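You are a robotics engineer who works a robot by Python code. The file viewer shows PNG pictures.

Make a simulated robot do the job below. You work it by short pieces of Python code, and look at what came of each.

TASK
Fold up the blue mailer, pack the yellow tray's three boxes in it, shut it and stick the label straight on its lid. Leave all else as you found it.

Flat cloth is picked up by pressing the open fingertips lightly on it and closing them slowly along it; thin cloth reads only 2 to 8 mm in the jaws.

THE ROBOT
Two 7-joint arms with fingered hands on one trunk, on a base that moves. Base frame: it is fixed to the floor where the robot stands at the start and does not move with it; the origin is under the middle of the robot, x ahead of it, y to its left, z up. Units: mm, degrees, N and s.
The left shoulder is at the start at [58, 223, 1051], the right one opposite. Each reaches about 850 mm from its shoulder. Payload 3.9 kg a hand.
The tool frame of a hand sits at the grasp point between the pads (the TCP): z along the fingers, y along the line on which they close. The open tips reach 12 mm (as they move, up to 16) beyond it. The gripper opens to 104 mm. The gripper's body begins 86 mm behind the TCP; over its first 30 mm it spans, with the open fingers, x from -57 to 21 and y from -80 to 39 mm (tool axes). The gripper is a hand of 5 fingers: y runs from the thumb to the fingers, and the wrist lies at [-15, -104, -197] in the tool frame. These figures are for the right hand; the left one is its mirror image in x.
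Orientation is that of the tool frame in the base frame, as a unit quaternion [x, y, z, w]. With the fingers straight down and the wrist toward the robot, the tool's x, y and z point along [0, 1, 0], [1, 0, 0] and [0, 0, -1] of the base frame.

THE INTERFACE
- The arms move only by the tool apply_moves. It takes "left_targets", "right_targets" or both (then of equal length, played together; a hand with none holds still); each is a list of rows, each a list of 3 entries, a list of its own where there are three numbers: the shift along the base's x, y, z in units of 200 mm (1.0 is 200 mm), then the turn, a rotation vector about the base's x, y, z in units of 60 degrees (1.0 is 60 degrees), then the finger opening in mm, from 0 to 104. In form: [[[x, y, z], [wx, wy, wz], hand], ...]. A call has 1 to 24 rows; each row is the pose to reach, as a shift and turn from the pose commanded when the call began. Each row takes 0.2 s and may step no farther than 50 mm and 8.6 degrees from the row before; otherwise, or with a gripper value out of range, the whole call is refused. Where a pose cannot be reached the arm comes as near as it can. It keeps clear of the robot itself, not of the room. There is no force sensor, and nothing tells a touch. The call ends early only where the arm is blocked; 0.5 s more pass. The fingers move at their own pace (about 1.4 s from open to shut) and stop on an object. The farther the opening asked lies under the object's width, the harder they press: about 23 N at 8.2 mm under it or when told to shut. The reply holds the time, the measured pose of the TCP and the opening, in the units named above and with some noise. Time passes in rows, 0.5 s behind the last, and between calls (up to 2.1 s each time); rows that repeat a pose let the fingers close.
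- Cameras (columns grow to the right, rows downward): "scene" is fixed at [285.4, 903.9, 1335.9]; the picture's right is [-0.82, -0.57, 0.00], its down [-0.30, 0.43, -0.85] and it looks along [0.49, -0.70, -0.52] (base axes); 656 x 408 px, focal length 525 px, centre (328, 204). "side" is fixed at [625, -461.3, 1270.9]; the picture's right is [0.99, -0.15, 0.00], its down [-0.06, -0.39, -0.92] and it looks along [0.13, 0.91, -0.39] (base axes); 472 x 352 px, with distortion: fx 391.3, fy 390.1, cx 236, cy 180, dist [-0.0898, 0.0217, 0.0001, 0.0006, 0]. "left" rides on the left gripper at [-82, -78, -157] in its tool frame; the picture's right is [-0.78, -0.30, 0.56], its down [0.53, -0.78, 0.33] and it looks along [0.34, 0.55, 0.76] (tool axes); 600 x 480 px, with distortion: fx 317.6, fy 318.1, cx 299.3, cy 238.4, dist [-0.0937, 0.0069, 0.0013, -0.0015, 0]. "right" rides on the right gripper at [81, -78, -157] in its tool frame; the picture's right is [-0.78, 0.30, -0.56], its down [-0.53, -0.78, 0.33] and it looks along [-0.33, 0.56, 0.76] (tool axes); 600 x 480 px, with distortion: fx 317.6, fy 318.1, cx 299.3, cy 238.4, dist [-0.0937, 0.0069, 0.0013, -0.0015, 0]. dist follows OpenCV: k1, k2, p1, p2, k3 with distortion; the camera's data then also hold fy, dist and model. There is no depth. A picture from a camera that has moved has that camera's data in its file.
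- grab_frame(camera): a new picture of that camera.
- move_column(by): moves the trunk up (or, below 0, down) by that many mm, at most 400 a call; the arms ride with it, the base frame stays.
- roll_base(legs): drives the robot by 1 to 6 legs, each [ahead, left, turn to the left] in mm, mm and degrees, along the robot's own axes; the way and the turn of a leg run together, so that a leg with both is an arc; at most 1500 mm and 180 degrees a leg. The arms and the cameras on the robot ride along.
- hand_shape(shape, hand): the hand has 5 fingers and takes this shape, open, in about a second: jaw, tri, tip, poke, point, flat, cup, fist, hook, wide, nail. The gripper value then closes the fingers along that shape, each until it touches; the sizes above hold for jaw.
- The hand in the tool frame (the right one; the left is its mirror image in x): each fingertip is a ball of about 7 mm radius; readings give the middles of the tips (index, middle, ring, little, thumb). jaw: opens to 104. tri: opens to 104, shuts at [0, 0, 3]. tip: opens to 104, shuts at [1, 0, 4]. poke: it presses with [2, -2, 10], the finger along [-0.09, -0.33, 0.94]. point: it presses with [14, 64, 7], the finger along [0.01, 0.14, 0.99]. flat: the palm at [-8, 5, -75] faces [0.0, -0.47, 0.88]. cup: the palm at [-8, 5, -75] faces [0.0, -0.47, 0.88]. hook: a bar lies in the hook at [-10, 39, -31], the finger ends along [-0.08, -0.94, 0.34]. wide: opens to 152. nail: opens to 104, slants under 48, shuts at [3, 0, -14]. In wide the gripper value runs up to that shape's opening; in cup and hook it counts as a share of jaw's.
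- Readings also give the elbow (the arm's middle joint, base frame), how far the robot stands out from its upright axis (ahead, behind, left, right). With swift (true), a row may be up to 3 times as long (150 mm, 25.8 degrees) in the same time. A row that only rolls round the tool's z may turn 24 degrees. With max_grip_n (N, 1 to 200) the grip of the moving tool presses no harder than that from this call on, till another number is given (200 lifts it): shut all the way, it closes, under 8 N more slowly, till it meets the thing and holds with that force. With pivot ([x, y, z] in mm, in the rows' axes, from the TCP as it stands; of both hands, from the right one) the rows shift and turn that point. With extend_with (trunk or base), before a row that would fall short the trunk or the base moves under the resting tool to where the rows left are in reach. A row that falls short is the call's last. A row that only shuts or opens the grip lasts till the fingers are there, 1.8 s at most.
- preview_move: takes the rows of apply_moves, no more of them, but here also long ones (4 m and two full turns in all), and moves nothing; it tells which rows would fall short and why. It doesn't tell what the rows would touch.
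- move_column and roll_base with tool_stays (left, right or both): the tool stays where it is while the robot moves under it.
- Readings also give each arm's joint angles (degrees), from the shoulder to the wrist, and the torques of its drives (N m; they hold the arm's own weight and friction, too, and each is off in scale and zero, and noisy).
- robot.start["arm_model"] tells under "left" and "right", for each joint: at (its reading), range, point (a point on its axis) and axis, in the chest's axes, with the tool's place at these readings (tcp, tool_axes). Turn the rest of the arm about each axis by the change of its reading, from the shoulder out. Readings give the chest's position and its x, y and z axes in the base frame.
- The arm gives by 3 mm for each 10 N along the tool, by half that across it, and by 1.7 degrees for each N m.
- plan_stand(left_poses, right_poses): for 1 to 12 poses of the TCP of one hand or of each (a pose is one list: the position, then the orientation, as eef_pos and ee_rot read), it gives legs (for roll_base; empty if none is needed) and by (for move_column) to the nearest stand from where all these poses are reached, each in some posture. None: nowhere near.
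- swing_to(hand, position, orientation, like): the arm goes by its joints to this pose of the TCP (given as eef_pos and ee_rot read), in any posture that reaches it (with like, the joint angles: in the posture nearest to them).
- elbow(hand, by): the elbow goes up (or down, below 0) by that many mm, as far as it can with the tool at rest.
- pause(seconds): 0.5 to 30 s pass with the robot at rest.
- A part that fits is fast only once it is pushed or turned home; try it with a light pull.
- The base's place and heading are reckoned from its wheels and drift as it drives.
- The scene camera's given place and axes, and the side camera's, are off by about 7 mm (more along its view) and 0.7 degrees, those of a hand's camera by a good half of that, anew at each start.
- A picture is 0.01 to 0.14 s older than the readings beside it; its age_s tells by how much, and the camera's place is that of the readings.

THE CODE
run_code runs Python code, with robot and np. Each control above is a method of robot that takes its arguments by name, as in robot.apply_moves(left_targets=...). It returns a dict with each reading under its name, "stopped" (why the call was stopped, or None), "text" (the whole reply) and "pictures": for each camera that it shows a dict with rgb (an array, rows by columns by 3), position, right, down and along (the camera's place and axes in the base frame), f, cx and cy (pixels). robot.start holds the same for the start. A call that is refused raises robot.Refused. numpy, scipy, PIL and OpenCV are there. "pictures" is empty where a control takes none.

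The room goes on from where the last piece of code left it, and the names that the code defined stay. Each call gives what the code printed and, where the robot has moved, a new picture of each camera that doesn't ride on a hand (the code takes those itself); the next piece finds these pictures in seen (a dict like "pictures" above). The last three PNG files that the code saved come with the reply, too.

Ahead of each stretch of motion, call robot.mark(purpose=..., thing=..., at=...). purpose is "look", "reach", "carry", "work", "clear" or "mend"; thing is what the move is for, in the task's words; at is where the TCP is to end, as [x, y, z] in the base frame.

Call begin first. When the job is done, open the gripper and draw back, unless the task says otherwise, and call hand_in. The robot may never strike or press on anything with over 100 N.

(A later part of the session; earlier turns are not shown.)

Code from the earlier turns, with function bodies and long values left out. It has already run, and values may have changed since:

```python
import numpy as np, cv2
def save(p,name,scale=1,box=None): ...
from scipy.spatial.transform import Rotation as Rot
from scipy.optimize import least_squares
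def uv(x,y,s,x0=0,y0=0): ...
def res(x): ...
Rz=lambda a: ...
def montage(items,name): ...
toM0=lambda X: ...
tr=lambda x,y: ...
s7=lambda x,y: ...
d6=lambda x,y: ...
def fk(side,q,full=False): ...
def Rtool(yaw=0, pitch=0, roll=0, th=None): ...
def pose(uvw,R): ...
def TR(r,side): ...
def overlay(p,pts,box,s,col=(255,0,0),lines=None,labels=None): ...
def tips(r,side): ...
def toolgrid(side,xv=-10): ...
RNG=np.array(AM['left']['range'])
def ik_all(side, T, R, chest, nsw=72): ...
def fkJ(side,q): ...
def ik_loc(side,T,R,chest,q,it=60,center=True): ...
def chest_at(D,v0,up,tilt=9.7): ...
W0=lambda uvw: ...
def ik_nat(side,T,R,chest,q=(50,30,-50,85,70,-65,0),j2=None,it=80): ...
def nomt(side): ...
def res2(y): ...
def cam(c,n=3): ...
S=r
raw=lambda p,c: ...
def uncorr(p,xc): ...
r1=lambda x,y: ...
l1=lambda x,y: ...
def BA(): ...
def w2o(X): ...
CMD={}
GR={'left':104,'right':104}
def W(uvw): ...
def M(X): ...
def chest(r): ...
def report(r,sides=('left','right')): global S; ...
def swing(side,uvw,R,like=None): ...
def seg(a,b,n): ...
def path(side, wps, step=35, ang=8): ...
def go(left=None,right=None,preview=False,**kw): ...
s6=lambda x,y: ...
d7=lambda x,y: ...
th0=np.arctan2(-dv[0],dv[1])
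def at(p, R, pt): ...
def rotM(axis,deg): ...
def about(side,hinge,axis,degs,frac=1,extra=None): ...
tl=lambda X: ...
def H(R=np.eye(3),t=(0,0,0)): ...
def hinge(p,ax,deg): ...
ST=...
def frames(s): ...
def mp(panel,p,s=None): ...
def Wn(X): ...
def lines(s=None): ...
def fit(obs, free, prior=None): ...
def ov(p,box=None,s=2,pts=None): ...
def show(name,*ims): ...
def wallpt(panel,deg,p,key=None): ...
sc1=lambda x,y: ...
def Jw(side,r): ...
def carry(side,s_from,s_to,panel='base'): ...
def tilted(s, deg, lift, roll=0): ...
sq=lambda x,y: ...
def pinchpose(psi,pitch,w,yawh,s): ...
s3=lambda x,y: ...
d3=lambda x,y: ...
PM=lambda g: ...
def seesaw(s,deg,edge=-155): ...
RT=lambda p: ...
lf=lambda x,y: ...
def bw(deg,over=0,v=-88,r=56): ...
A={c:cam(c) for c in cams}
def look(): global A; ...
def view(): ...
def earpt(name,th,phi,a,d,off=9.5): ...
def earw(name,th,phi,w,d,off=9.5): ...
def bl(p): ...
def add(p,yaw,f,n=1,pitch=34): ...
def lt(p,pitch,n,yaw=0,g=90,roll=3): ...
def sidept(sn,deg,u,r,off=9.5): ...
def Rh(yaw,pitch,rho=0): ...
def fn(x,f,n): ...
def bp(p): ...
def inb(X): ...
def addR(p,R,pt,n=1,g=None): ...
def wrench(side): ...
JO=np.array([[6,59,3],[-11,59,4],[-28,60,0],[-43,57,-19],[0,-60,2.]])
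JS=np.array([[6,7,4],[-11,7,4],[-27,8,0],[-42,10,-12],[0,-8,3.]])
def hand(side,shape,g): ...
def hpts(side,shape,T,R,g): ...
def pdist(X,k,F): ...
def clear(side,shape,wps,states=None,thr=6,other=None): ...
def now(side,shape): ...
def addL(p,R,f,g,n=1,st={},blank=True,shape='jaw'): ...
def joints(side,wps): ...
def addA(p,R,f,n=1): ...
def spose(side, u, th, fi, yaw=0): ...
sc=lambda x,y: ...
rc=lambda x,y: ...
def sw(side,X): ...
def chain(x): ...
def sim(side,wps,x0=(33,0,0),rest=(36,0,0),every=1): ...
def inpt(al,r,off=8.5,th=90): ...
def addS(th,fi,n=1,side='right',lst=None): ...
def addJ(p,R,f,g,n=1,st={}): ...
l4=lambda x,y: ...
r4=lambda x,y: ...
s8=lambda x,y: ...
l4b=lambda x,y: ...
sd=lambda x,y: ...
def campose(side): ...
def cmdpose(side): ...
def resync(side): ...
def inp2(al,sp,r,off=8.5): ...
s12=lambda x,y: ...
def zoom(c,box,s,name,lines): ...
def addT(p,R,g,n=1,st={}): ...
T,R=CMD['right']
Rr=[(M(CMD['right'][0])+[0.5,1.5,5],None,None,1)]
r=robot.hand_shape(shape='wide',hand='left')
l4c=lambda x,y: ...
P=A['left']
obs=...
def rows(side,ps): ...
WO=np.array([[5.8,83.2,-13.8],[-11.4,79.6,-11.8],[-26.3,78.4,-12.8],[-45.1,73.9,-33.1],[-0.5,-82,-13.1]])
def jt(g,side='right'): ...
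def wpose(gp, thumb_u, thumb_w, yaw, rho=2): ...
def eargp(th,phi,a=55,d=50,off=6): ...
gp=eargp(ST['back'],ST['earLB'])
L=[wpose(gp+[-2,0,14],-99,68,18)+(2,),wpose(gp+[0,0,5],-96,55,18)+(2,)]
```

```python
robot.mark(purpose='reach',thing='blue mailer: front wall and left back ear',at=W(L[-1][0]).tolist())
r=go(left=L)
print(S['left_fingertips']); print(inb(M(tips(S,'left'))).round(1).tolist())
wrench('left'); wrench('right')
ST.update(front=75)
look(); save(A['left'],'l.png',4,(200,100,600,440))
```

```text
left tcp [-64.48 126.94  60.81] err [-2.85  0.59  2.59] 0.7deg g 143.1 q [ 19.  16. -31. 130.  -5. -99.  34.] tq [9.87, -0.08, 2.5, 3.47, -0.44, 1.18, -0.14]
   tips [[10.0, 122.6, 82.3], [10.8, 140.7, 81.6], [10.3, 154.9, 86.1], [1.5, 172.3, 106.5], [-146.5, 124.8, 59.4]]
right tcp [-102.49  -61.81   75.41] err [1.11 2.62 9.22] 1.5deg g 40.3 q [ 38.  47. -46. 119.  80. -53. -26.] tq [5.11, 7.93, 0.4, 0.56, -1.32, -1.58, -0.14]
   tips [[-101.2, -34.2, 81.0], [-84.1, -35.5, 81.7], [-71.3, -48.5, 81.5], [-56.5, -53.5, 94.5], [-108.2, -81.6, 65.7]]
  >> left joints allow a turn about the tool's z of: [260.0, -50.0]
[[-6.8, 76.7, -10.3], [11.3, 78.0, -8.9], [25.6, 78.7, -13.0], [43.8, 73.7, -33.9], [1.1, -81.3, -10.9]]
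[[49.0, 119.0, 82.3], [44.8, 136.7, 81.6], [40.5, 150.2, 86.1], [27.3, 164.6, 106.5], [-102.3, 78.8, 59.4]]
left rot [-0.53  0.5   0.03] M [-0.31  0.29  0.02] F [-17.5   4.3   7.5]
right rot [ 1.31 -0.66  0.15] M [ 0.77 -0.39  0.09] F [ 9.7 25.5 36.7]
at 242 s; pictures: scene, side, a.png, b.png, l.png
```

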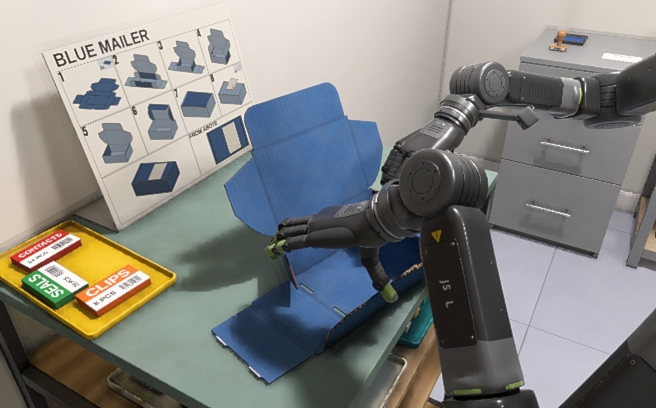

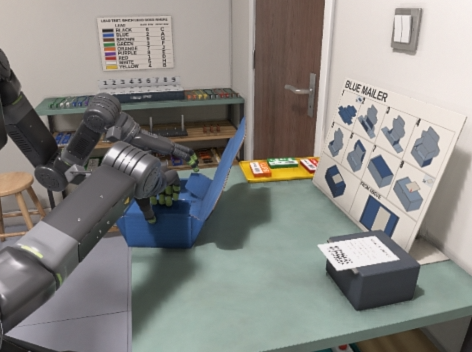

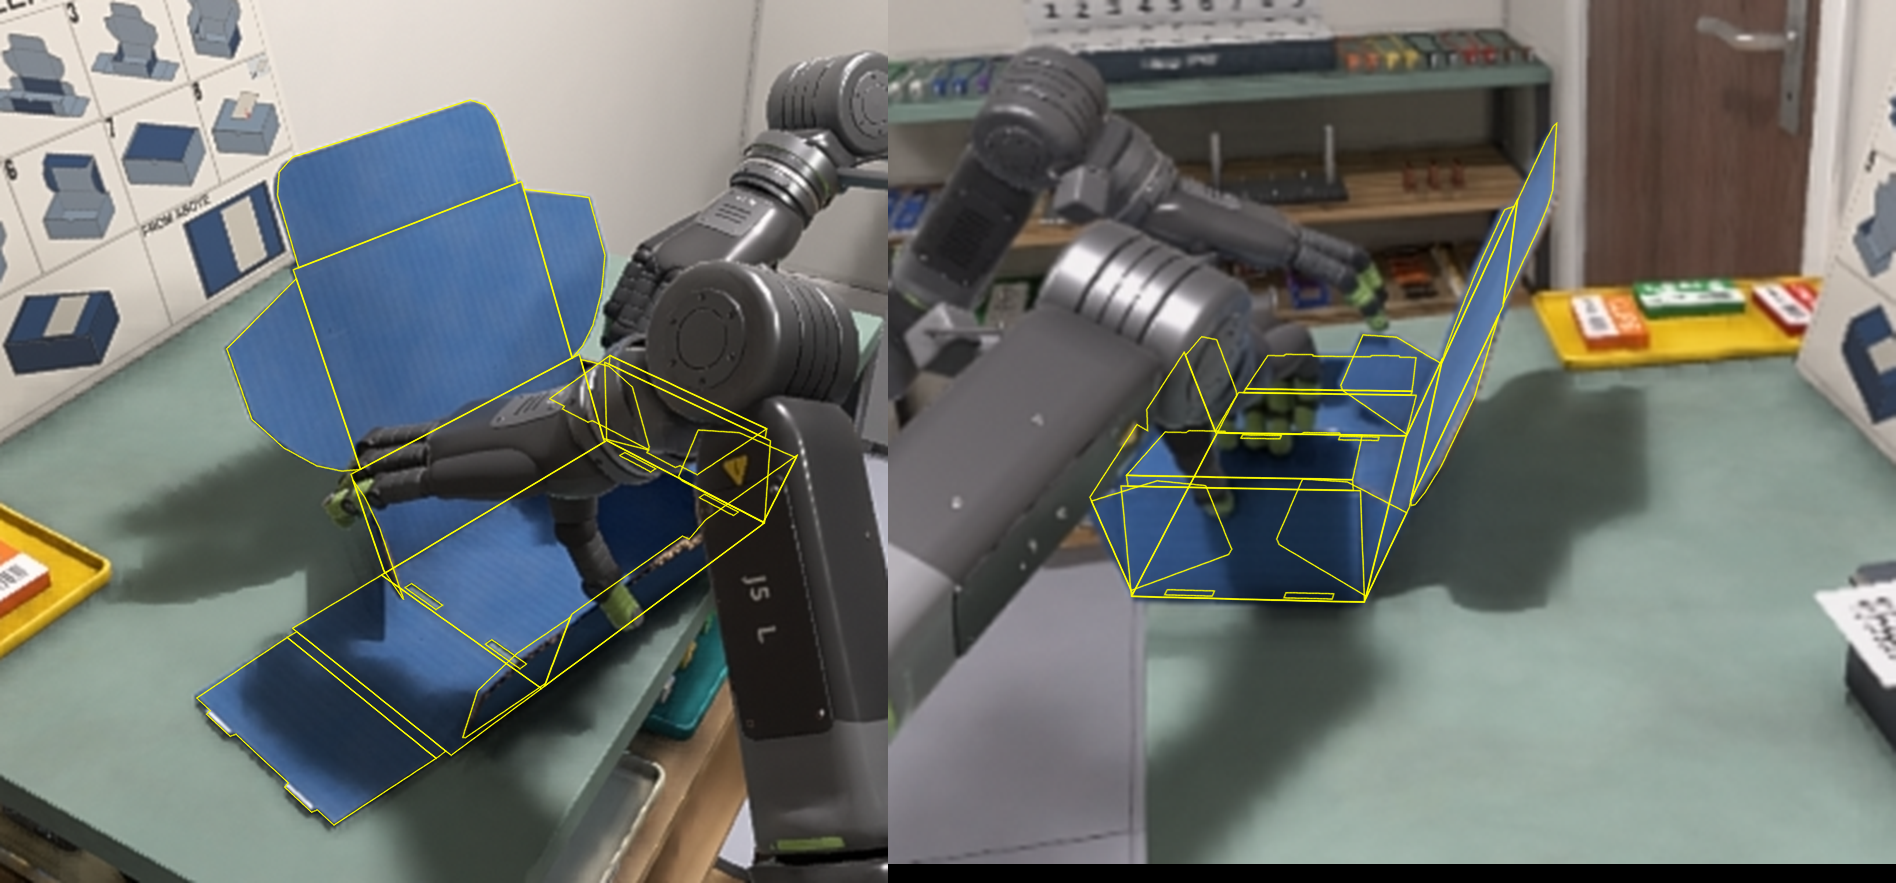

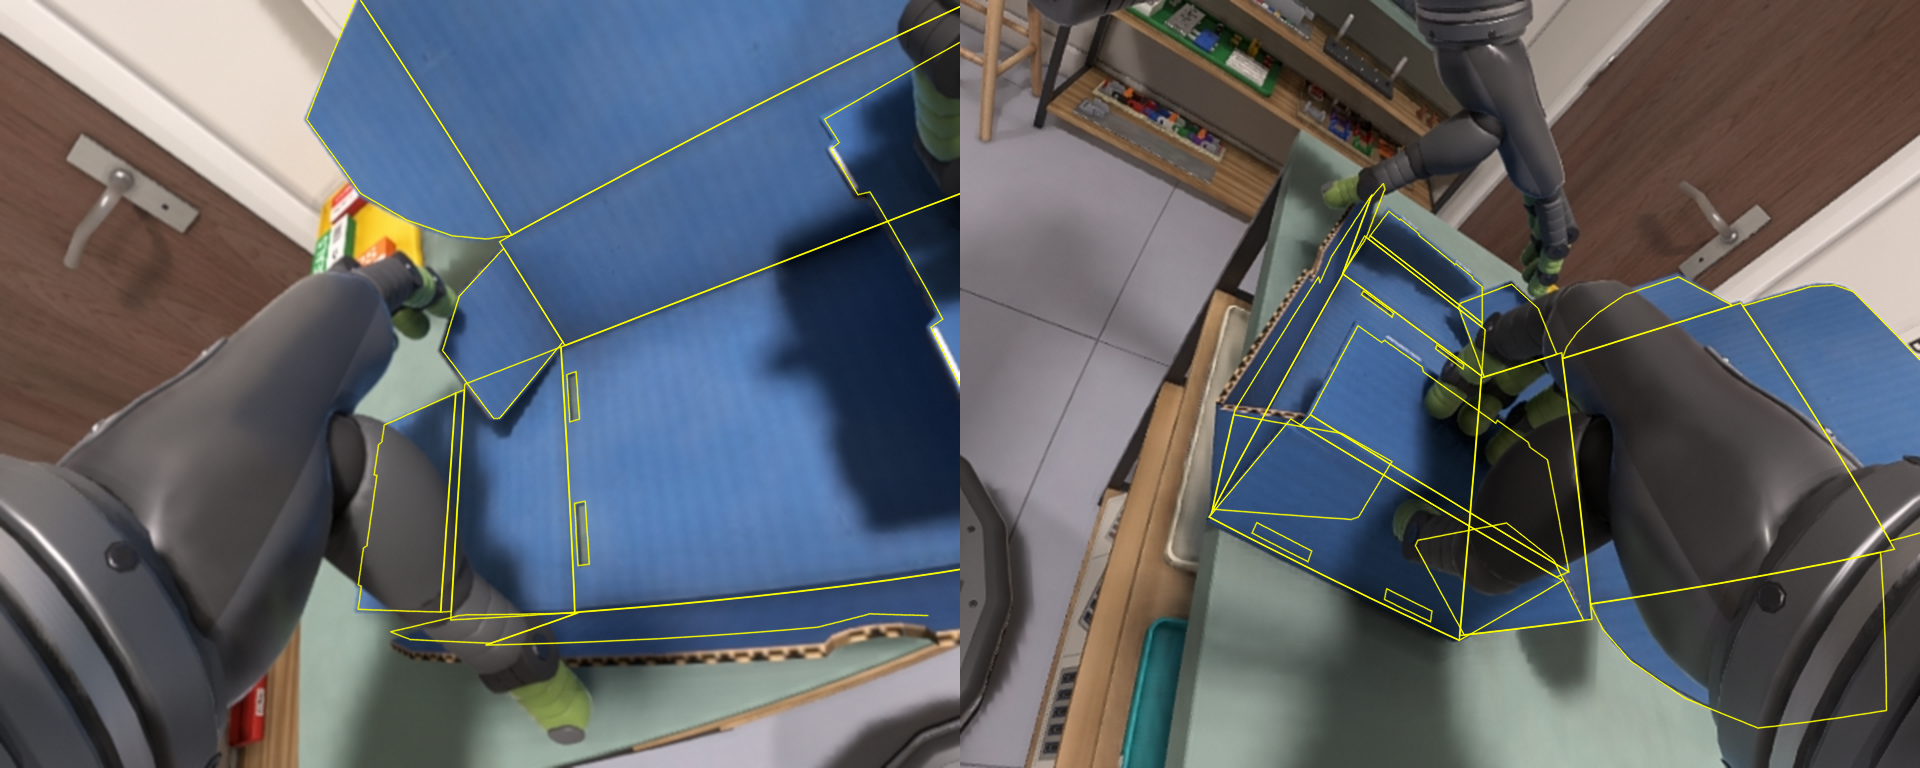

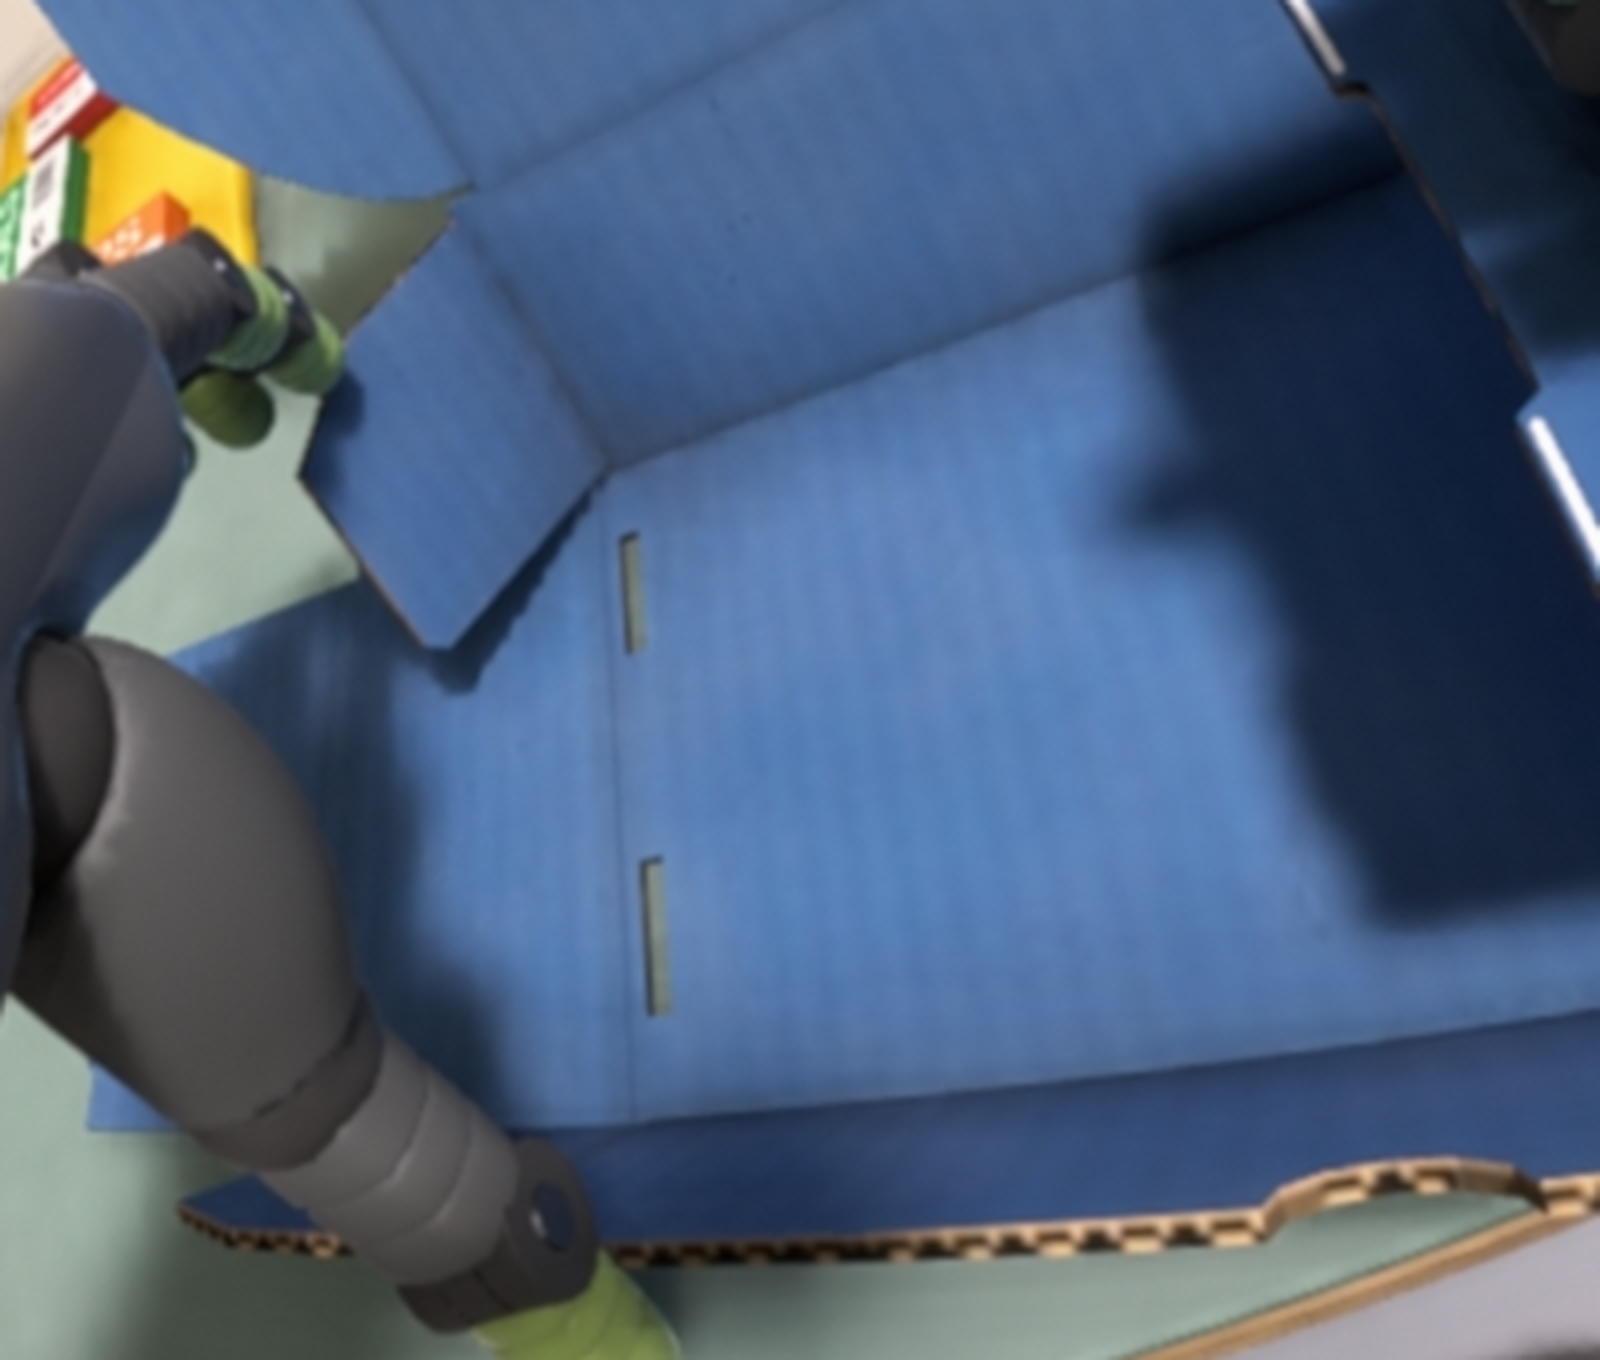

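```python
Q,P=cmdpose('left'); T,R=CMD['left']; print('left cmd offset',(Q-(P@R.T+T)).round(1).tolist())
WO=np.array([[6.5,80,-13],[-11.4,80.5,-11.6],[-26,80.5,-14.5],[-44.5,75,-34.5],[-1,-83.5,-13.3]])
def wpose(gp,thumb_u,thumb_w,yaw,rho=-3,f=1):
    def mk(x):
        R=Rh(ST['yaw']+yaw,x[0],rho); t=jt(x[1],'left'); T=at(bp(gp),R,t[f]); return T,R,inb(T+t@(Rz(th0).T@R).T)
    x=least_squares(lambda x:mk(x)[2][4,[0,2]]-[thumb_u,thumb_w],[8,110]).x; T,R,X=mk(x)
    print('pitch %.1f g %.1f'%tuple(x),X[[0,1,2,4]].round(1).tolist()); return T,R,float(x[1])
L=[];SS=[]
for th,off,tu,tw,yaw,fr in[(66,11,-96,56,22,73),(66,6,-92,53,25,76),(66,5.5,-91,52,25,77),(73,5,-87,50,25,80),(80,5,-83,48,25,84),(86,5,-80,46,25,87),(91,4.5,-77.5,44,25,90)]:
    L.append(wpose(eargp(th,65,56,48,off)+[0.6,1.3,0],tu,tw,yaw)+(1,)); SS.append(dict(back=th,front=fr,earLB=65,end=1))
clear('left','jaw',L,SS,thr=10,other=now('right','jaw')); go(left=L,preview=True)
Rr=[(None,None,None,2)]; addS((-4,63),(45,86)); addS((-9.5,60),(41,89)); print([round(w[2],1) for w in Rr[1:]],GR)
```

```text
left cmd offset [[-0.6, 1.1, 0.2], [-0.9, -0.1, 0.7], [-2.1, 1.9, 0.1], [-0.8, 0.6, 0.6], [-0.7, -0.1, 0.4]]
pitch 8.9 g 152.1 [[57.7, 112.4, 81.7], [51.7, 129.2, 79.4], [45.7, 142.6, 81.5], [-96.0, 57.0, 56.0]]
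pitch 8.3 g 151.9 [[58.7, 111.7, 76.8], [51.8, 128.2, 74.5], [45.2, 141.3, 76.6], [-92.0, 48.4, 53.0]]
pitch 8.5 g 150.9 [[58.7, 111.6, 76.3], [51.8, 128.1, 74.1], [45.2, 141.2, 76.1], [-91.0, 48.7, 52.0]]
pitch 8.9 g 136.4 [[49.9, 111.9, 73.1], [43.0, 128.0, 71.0], [36.3, 141.9, 73.4], [-87.0, 54.5, 50.0]]
pitch 9.2 g 122.2 [[41.5, 112.2, 69.4], [34.6, 128.0, 67.3], [27.7, 142.7, 70.1], [-83.0, 60.2, 48.0]]
pitch 9.1 g 110.8 [[34.7, 112.4, 65.3], [27.7, 128.0, 63.4], [20.8, 143.3, 66.5], [-80.0, 64.7, 46.0]]
pitch 8.7 g 102.0 [[29.6, 112.5, 61.0], [22.6, 127.9, 59.2], [15.7, 143.6, 62.4], [-77.5, 68.2, 44.0]]
0 wp 0 {'front': (-3.1, 't2'), 'earLB': (3.2, 'm2')}
1 wp 1 {'front': (-6.0, 't2'), 'earLB': (-1.7, 'm2')}
2 wp 2 {'front': (-5.9, 't2'), 'earLB': (-2.2, 'm2')}
3 wp 3 {'front': (-4.6, 't2'), 'earLB': (-2.8, 'm2')}
4 wp 4 {'front': (-3.2, 't2'), 'earLB': (-2.8, 'm2')}
5 wp 5 {'front': (-1.6, 't2'), 'earLB': (-2.9, 'm2')}
6 wp 6 {'front': (-0.0, 't2'), 'earLB': (-3.4, 'm2')}
7 rows: every row is in reach
left fingertips at the last pose, as now bent (base frame): [[661.0, 449.0, 900.0], [658.0, 465.0, 898.0], [653.0, 481.0, 901.0], [642.0, 497.0, 920.0], [508.0, 416.0, 876.0]]
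[39.1, 43.2] {'left': 142.2065738489447, 'right': 35.78737146099245}
at 242 s; pictures: scene, side
```

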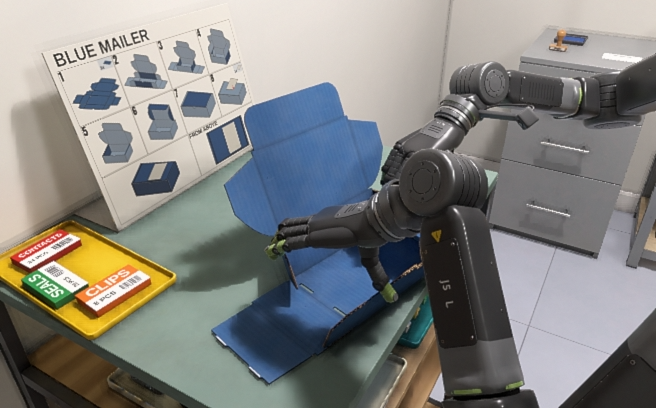

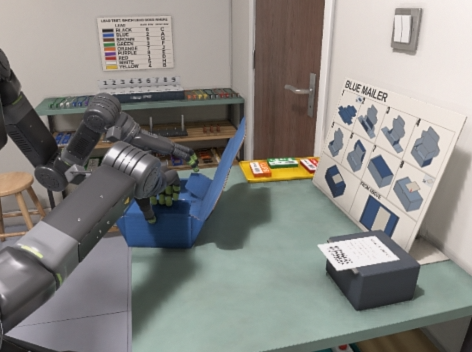

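```python
L=[];SS=[]
for th,off,tu,tw,yaw,fr in[(66,10,-95,57,20,76),(66,4.5,-93,54,22,80),(66,4.5,-93,54,22,80),(68,4.5,-92.5,53,22,80),(74,4.5,-88.5,51,23,82),(80,4.5,-84.5,49,24,85),(86,4.5,-80.5,46.5,25,88),(91,4.5,-77.5,44.5,25,90)]:
    L.append(wpose(eargp(th,65,55,50,off)+[0.6,1.3,0],tu,tw,yaw)+(1,)); SS.append(dict(back=th,front=fr,earLB=65,end=1))
L=[(w[0],w[1],GR['left'] if i<4 else w[2],w[3]) for i,w in enumerate(L)]
robot.mark(purpose='work',thing='blue mailer: hold the front and back walls upright',at=W(L[-1][0]).tolist())
r=go(left=L,right=Rr)
print(S['left_fingertips']); print(inb(M(tips(S,'left'))).round(1).tolist()); print(sw('right',M(tips(S,'right'))).round(1).tolist())
wrench('left'); wrench('right')
ST.update(front=89,back=89,outR=90,spR=10,inR=70,earRF=90,earRB=90)
look()
```

```text
pitch 8.5 g 145.8 [[55.1, 112.9, 80.5], [49.6, 129.8, 78.3], [44.2, 143.8, 80.5], [-95.0, 64.8, 57.0]]
pitch 7.6 g 146.0 [[55.9, 112.1, 75.1], [49.8, 128.7, 72.9], [43.9, 142.5, 75.1], [-93.0, 58.7, 54.0]]
pitch 7.6 g 146.0 [[55.9, 112.1, 75.1], [49.8, 128.7, 72.9], [43.9, 142.5, 75.1], [-93.0, 58.7, 54.0]]
pitch 7.9 g 142.7 [[53.3, 112.1, 74.4], [47.3, 128.7, 72.2], [41.4, 142.7, 74.5], [-92.5, 59.8, 53.0]]
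pitch 8.3 g 131.4 [[46.2, 112.5, 71.7], [39.9, 128.7, 69.6], [33.6, 143.2, 72.1], [-88.5, 61.6, 51.0]]
pitch 8.4 g 120.2 [[39.4, 112.9, 68.2], [32.7, 128.7, 66.2], [26.2, 143.7, 69.0], [-84.5, 63.7, 49.0]]
pitch 8.4 g 109.2 [[33.0, 113.2, 64.0], [26.0, 128.7, 62.1], [19.2, 144.2, 65.2], [-80.5, 66.1, 46.5]]
pitch 8.1 g 99.8 [[27.8, 113.3, 60.0], [20.8, 128.7, 58.1], [13.9, 144.5, 61.3], [-77.5, 70.0, 44.5]]
left tcp [-69.85 118.16  52.91] err [-1.04 -1.15 -1.75] 0.3deg g 79.8 q [  16.   12.  -31.  130.  -10. -100.   40.] tq [10.37, -0.88, 2.2, 4.88, -0.41, 0.9, -0.22]
   tips [[-27.9, 119.4, 53.3], [-25.6, 136.7, 55.3], [-27.9, 153.4, 58.5], [-32.8, 167.5, 71.3], [-115.9, 109.9, 43.5]]
right tcp [-101.42  -64.51   77.21] err [ 0.67  1.14 -0.37] 0.2deg g 43.9 q [ 27.  49. -40. 118.  94. -42. -42.] tq [8.12, 7.05, 4.74, 5.08, 0.43, 0.7, 0.09]
   tips [[-101.3, -37.7, 89.0], [-83.3, -40.4, 89.9], [-68.8, -47.3, 91.2], [-54.4, -56.3, 103.6], [-107.6, -87.5, 58.8]]
  >> left joints allow a turn about the tool's z of: [270.0, -40.0]
  >> right joints allow a turn about the tool's z of: [120.0, -180.0]
[[-5.6, 41.2, 5.8], [10.9, 46.6, 3.7], [27.6, 47.7, -0.4], [41.5, 47.1, -14.2], [-0.1, -47.7, 2.7]]
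[[13.3, 105.8, 53.3], [10.8, 123.0, 55.3], [4.1, 138.5, 58.5], [-4.4, 150.7, 71.3], [-68.9, 72.7, 43.5]]
[[41.6, 90.0], [43.9, 90.9], [41.2, 92.2], [36.4, 104.6], [-8.1, 59.8]]
left rot [-0.22 -0.12  0.11] M [-0.13 -0.07  0.07] F [-7.7 -7.5 -6.4]
right rot [-0.15 -0.03 -0.04] M [-0.09 -0.02 -0.02] F [4.  6.  0.3]
at 245 s; pictures: scene, side, a.png, b.png
```

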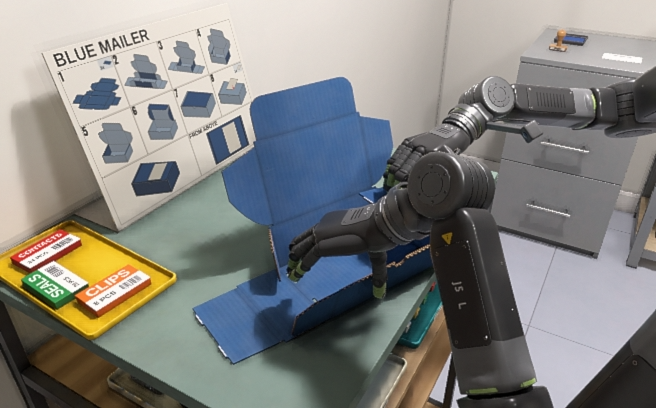

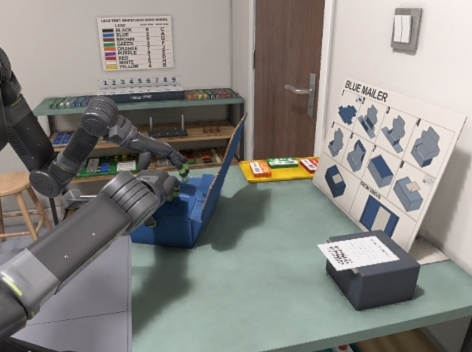

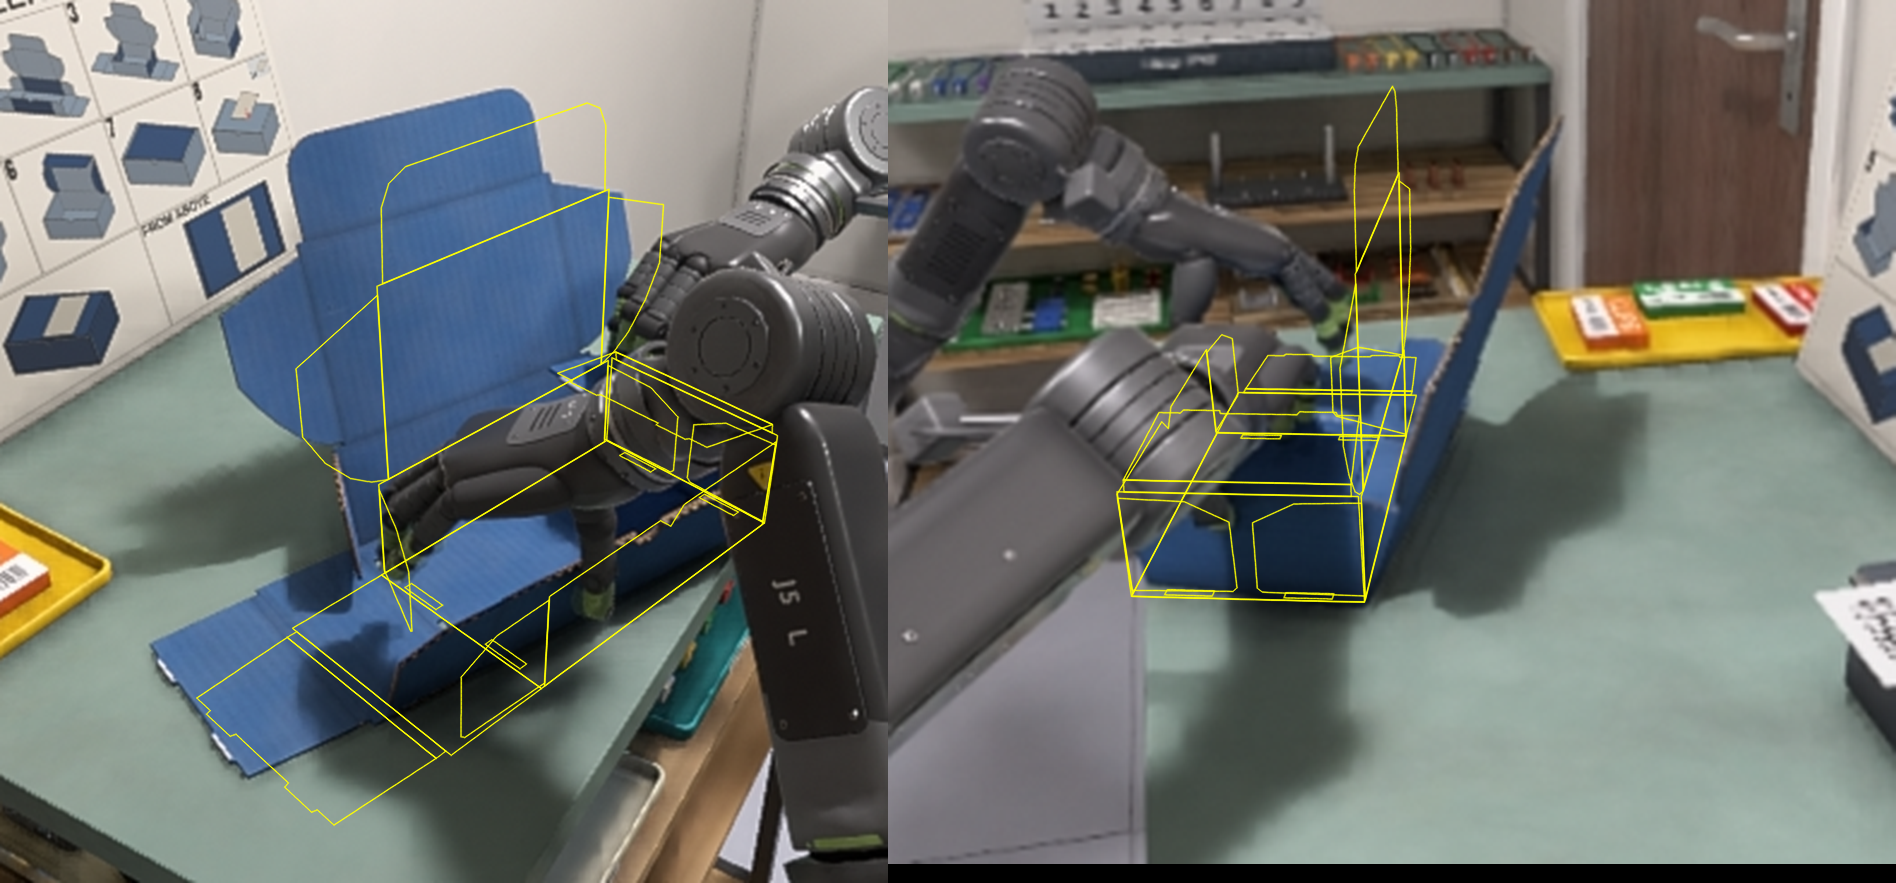

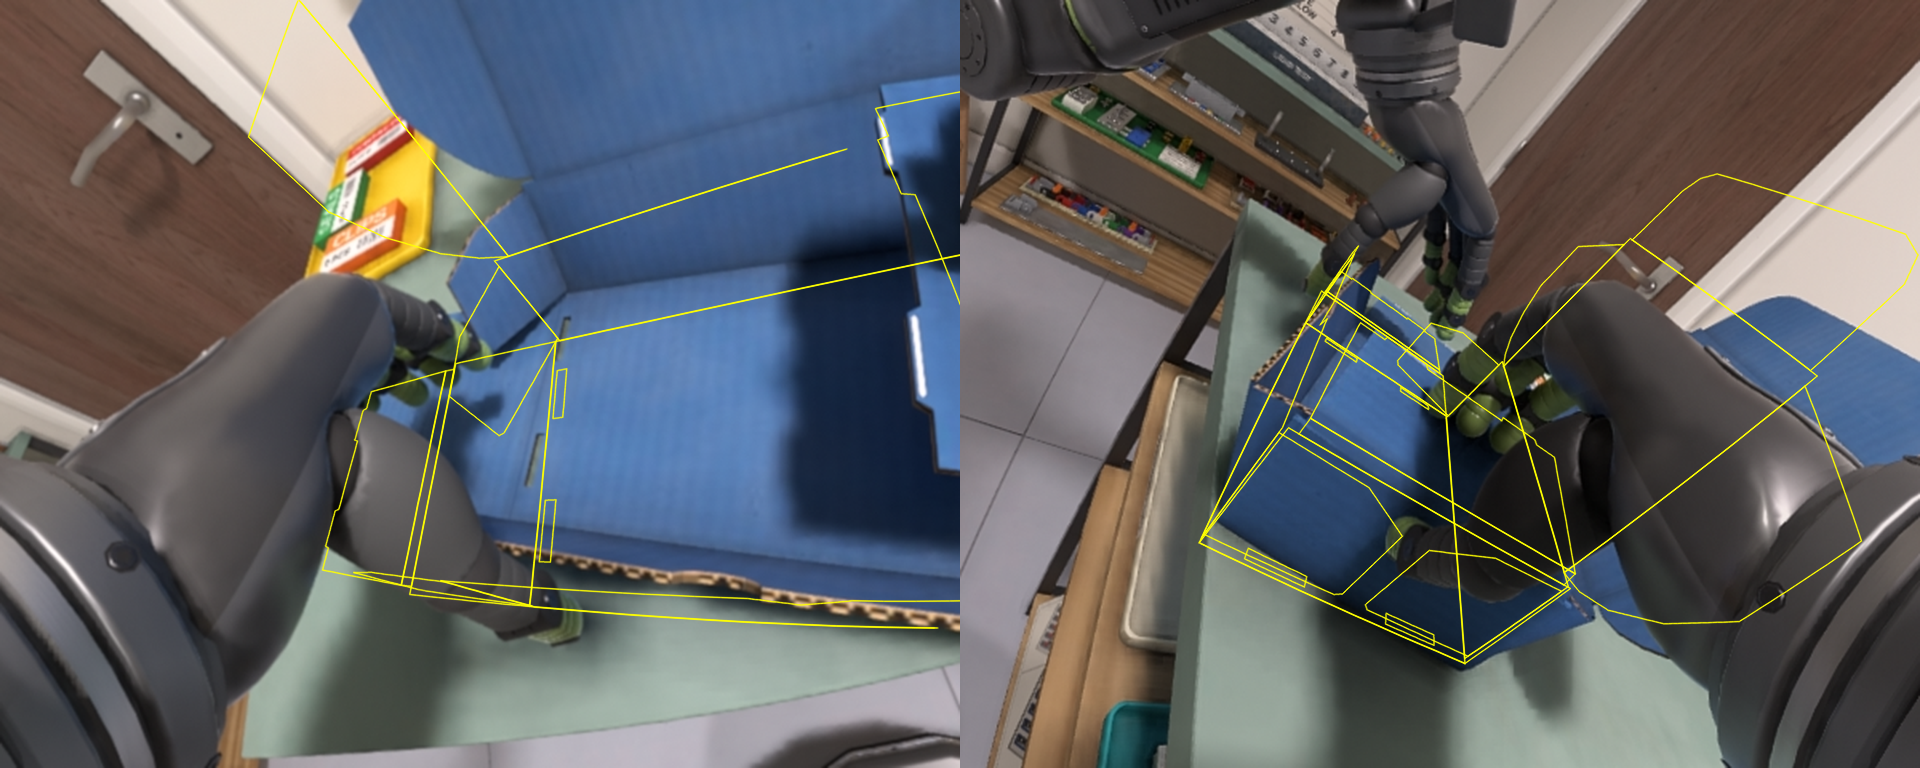

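```python
r=robot.pause(seconds=0.5); report(r); print(S['left_fingertips'],S['left_shape'])
look()
save(A['left'],'l.png',3,(160,20,600,440)); save(A['scene'],'s.png',5,(170,60,470,380)); save(A['right'],'r.png',4,(100,130,460,450))
```

```text
left tcp [-69.75 118.15  53.11] err [-0.94 -1.16 -1.55] 0.3deg g 95.1 q [  16.   12.  -31.  130.  -10. -100.   40.] tq [10.07, -1.01, 2.19, 5.0, -0.35, 0.97, -0.19]
   tips [[-13.0, 121.5, 57.6], [-15.1, 138.8, 56.6], [-17.8, 153.7, 59.3], [-26.4, 171.5, 76.7], [-125.6, 108.7, 42.4]]
right tcp [-101.52  -64.61   76.91] err [ 0.56  1.05 -0.67] 0.2deg g 44.4 q [ 27.  49. -40. 118.  94. -42. -42.] tq [8.72, 6.08, 4.76, 5.12, 0.46, 0.67, 0.11]
   tips [[-101.5, -37.8, 88.7], [-84.6, -41.7, 88.7], [-68.9, -47.4, 90.9], [-54.5, -56.4, 103.3], [-107.7, -87.6, 58.5]]
[[-6.3, 56.5, 3.9], [11.2, 57.3, 4.1], [26.1, 57.6, 0.5], [44.1, 54.7, -18.5], [0.5, -57.6, 2.5]] wide
at 245 s; pictures: scene, side, l.png, s.png, r.png
```

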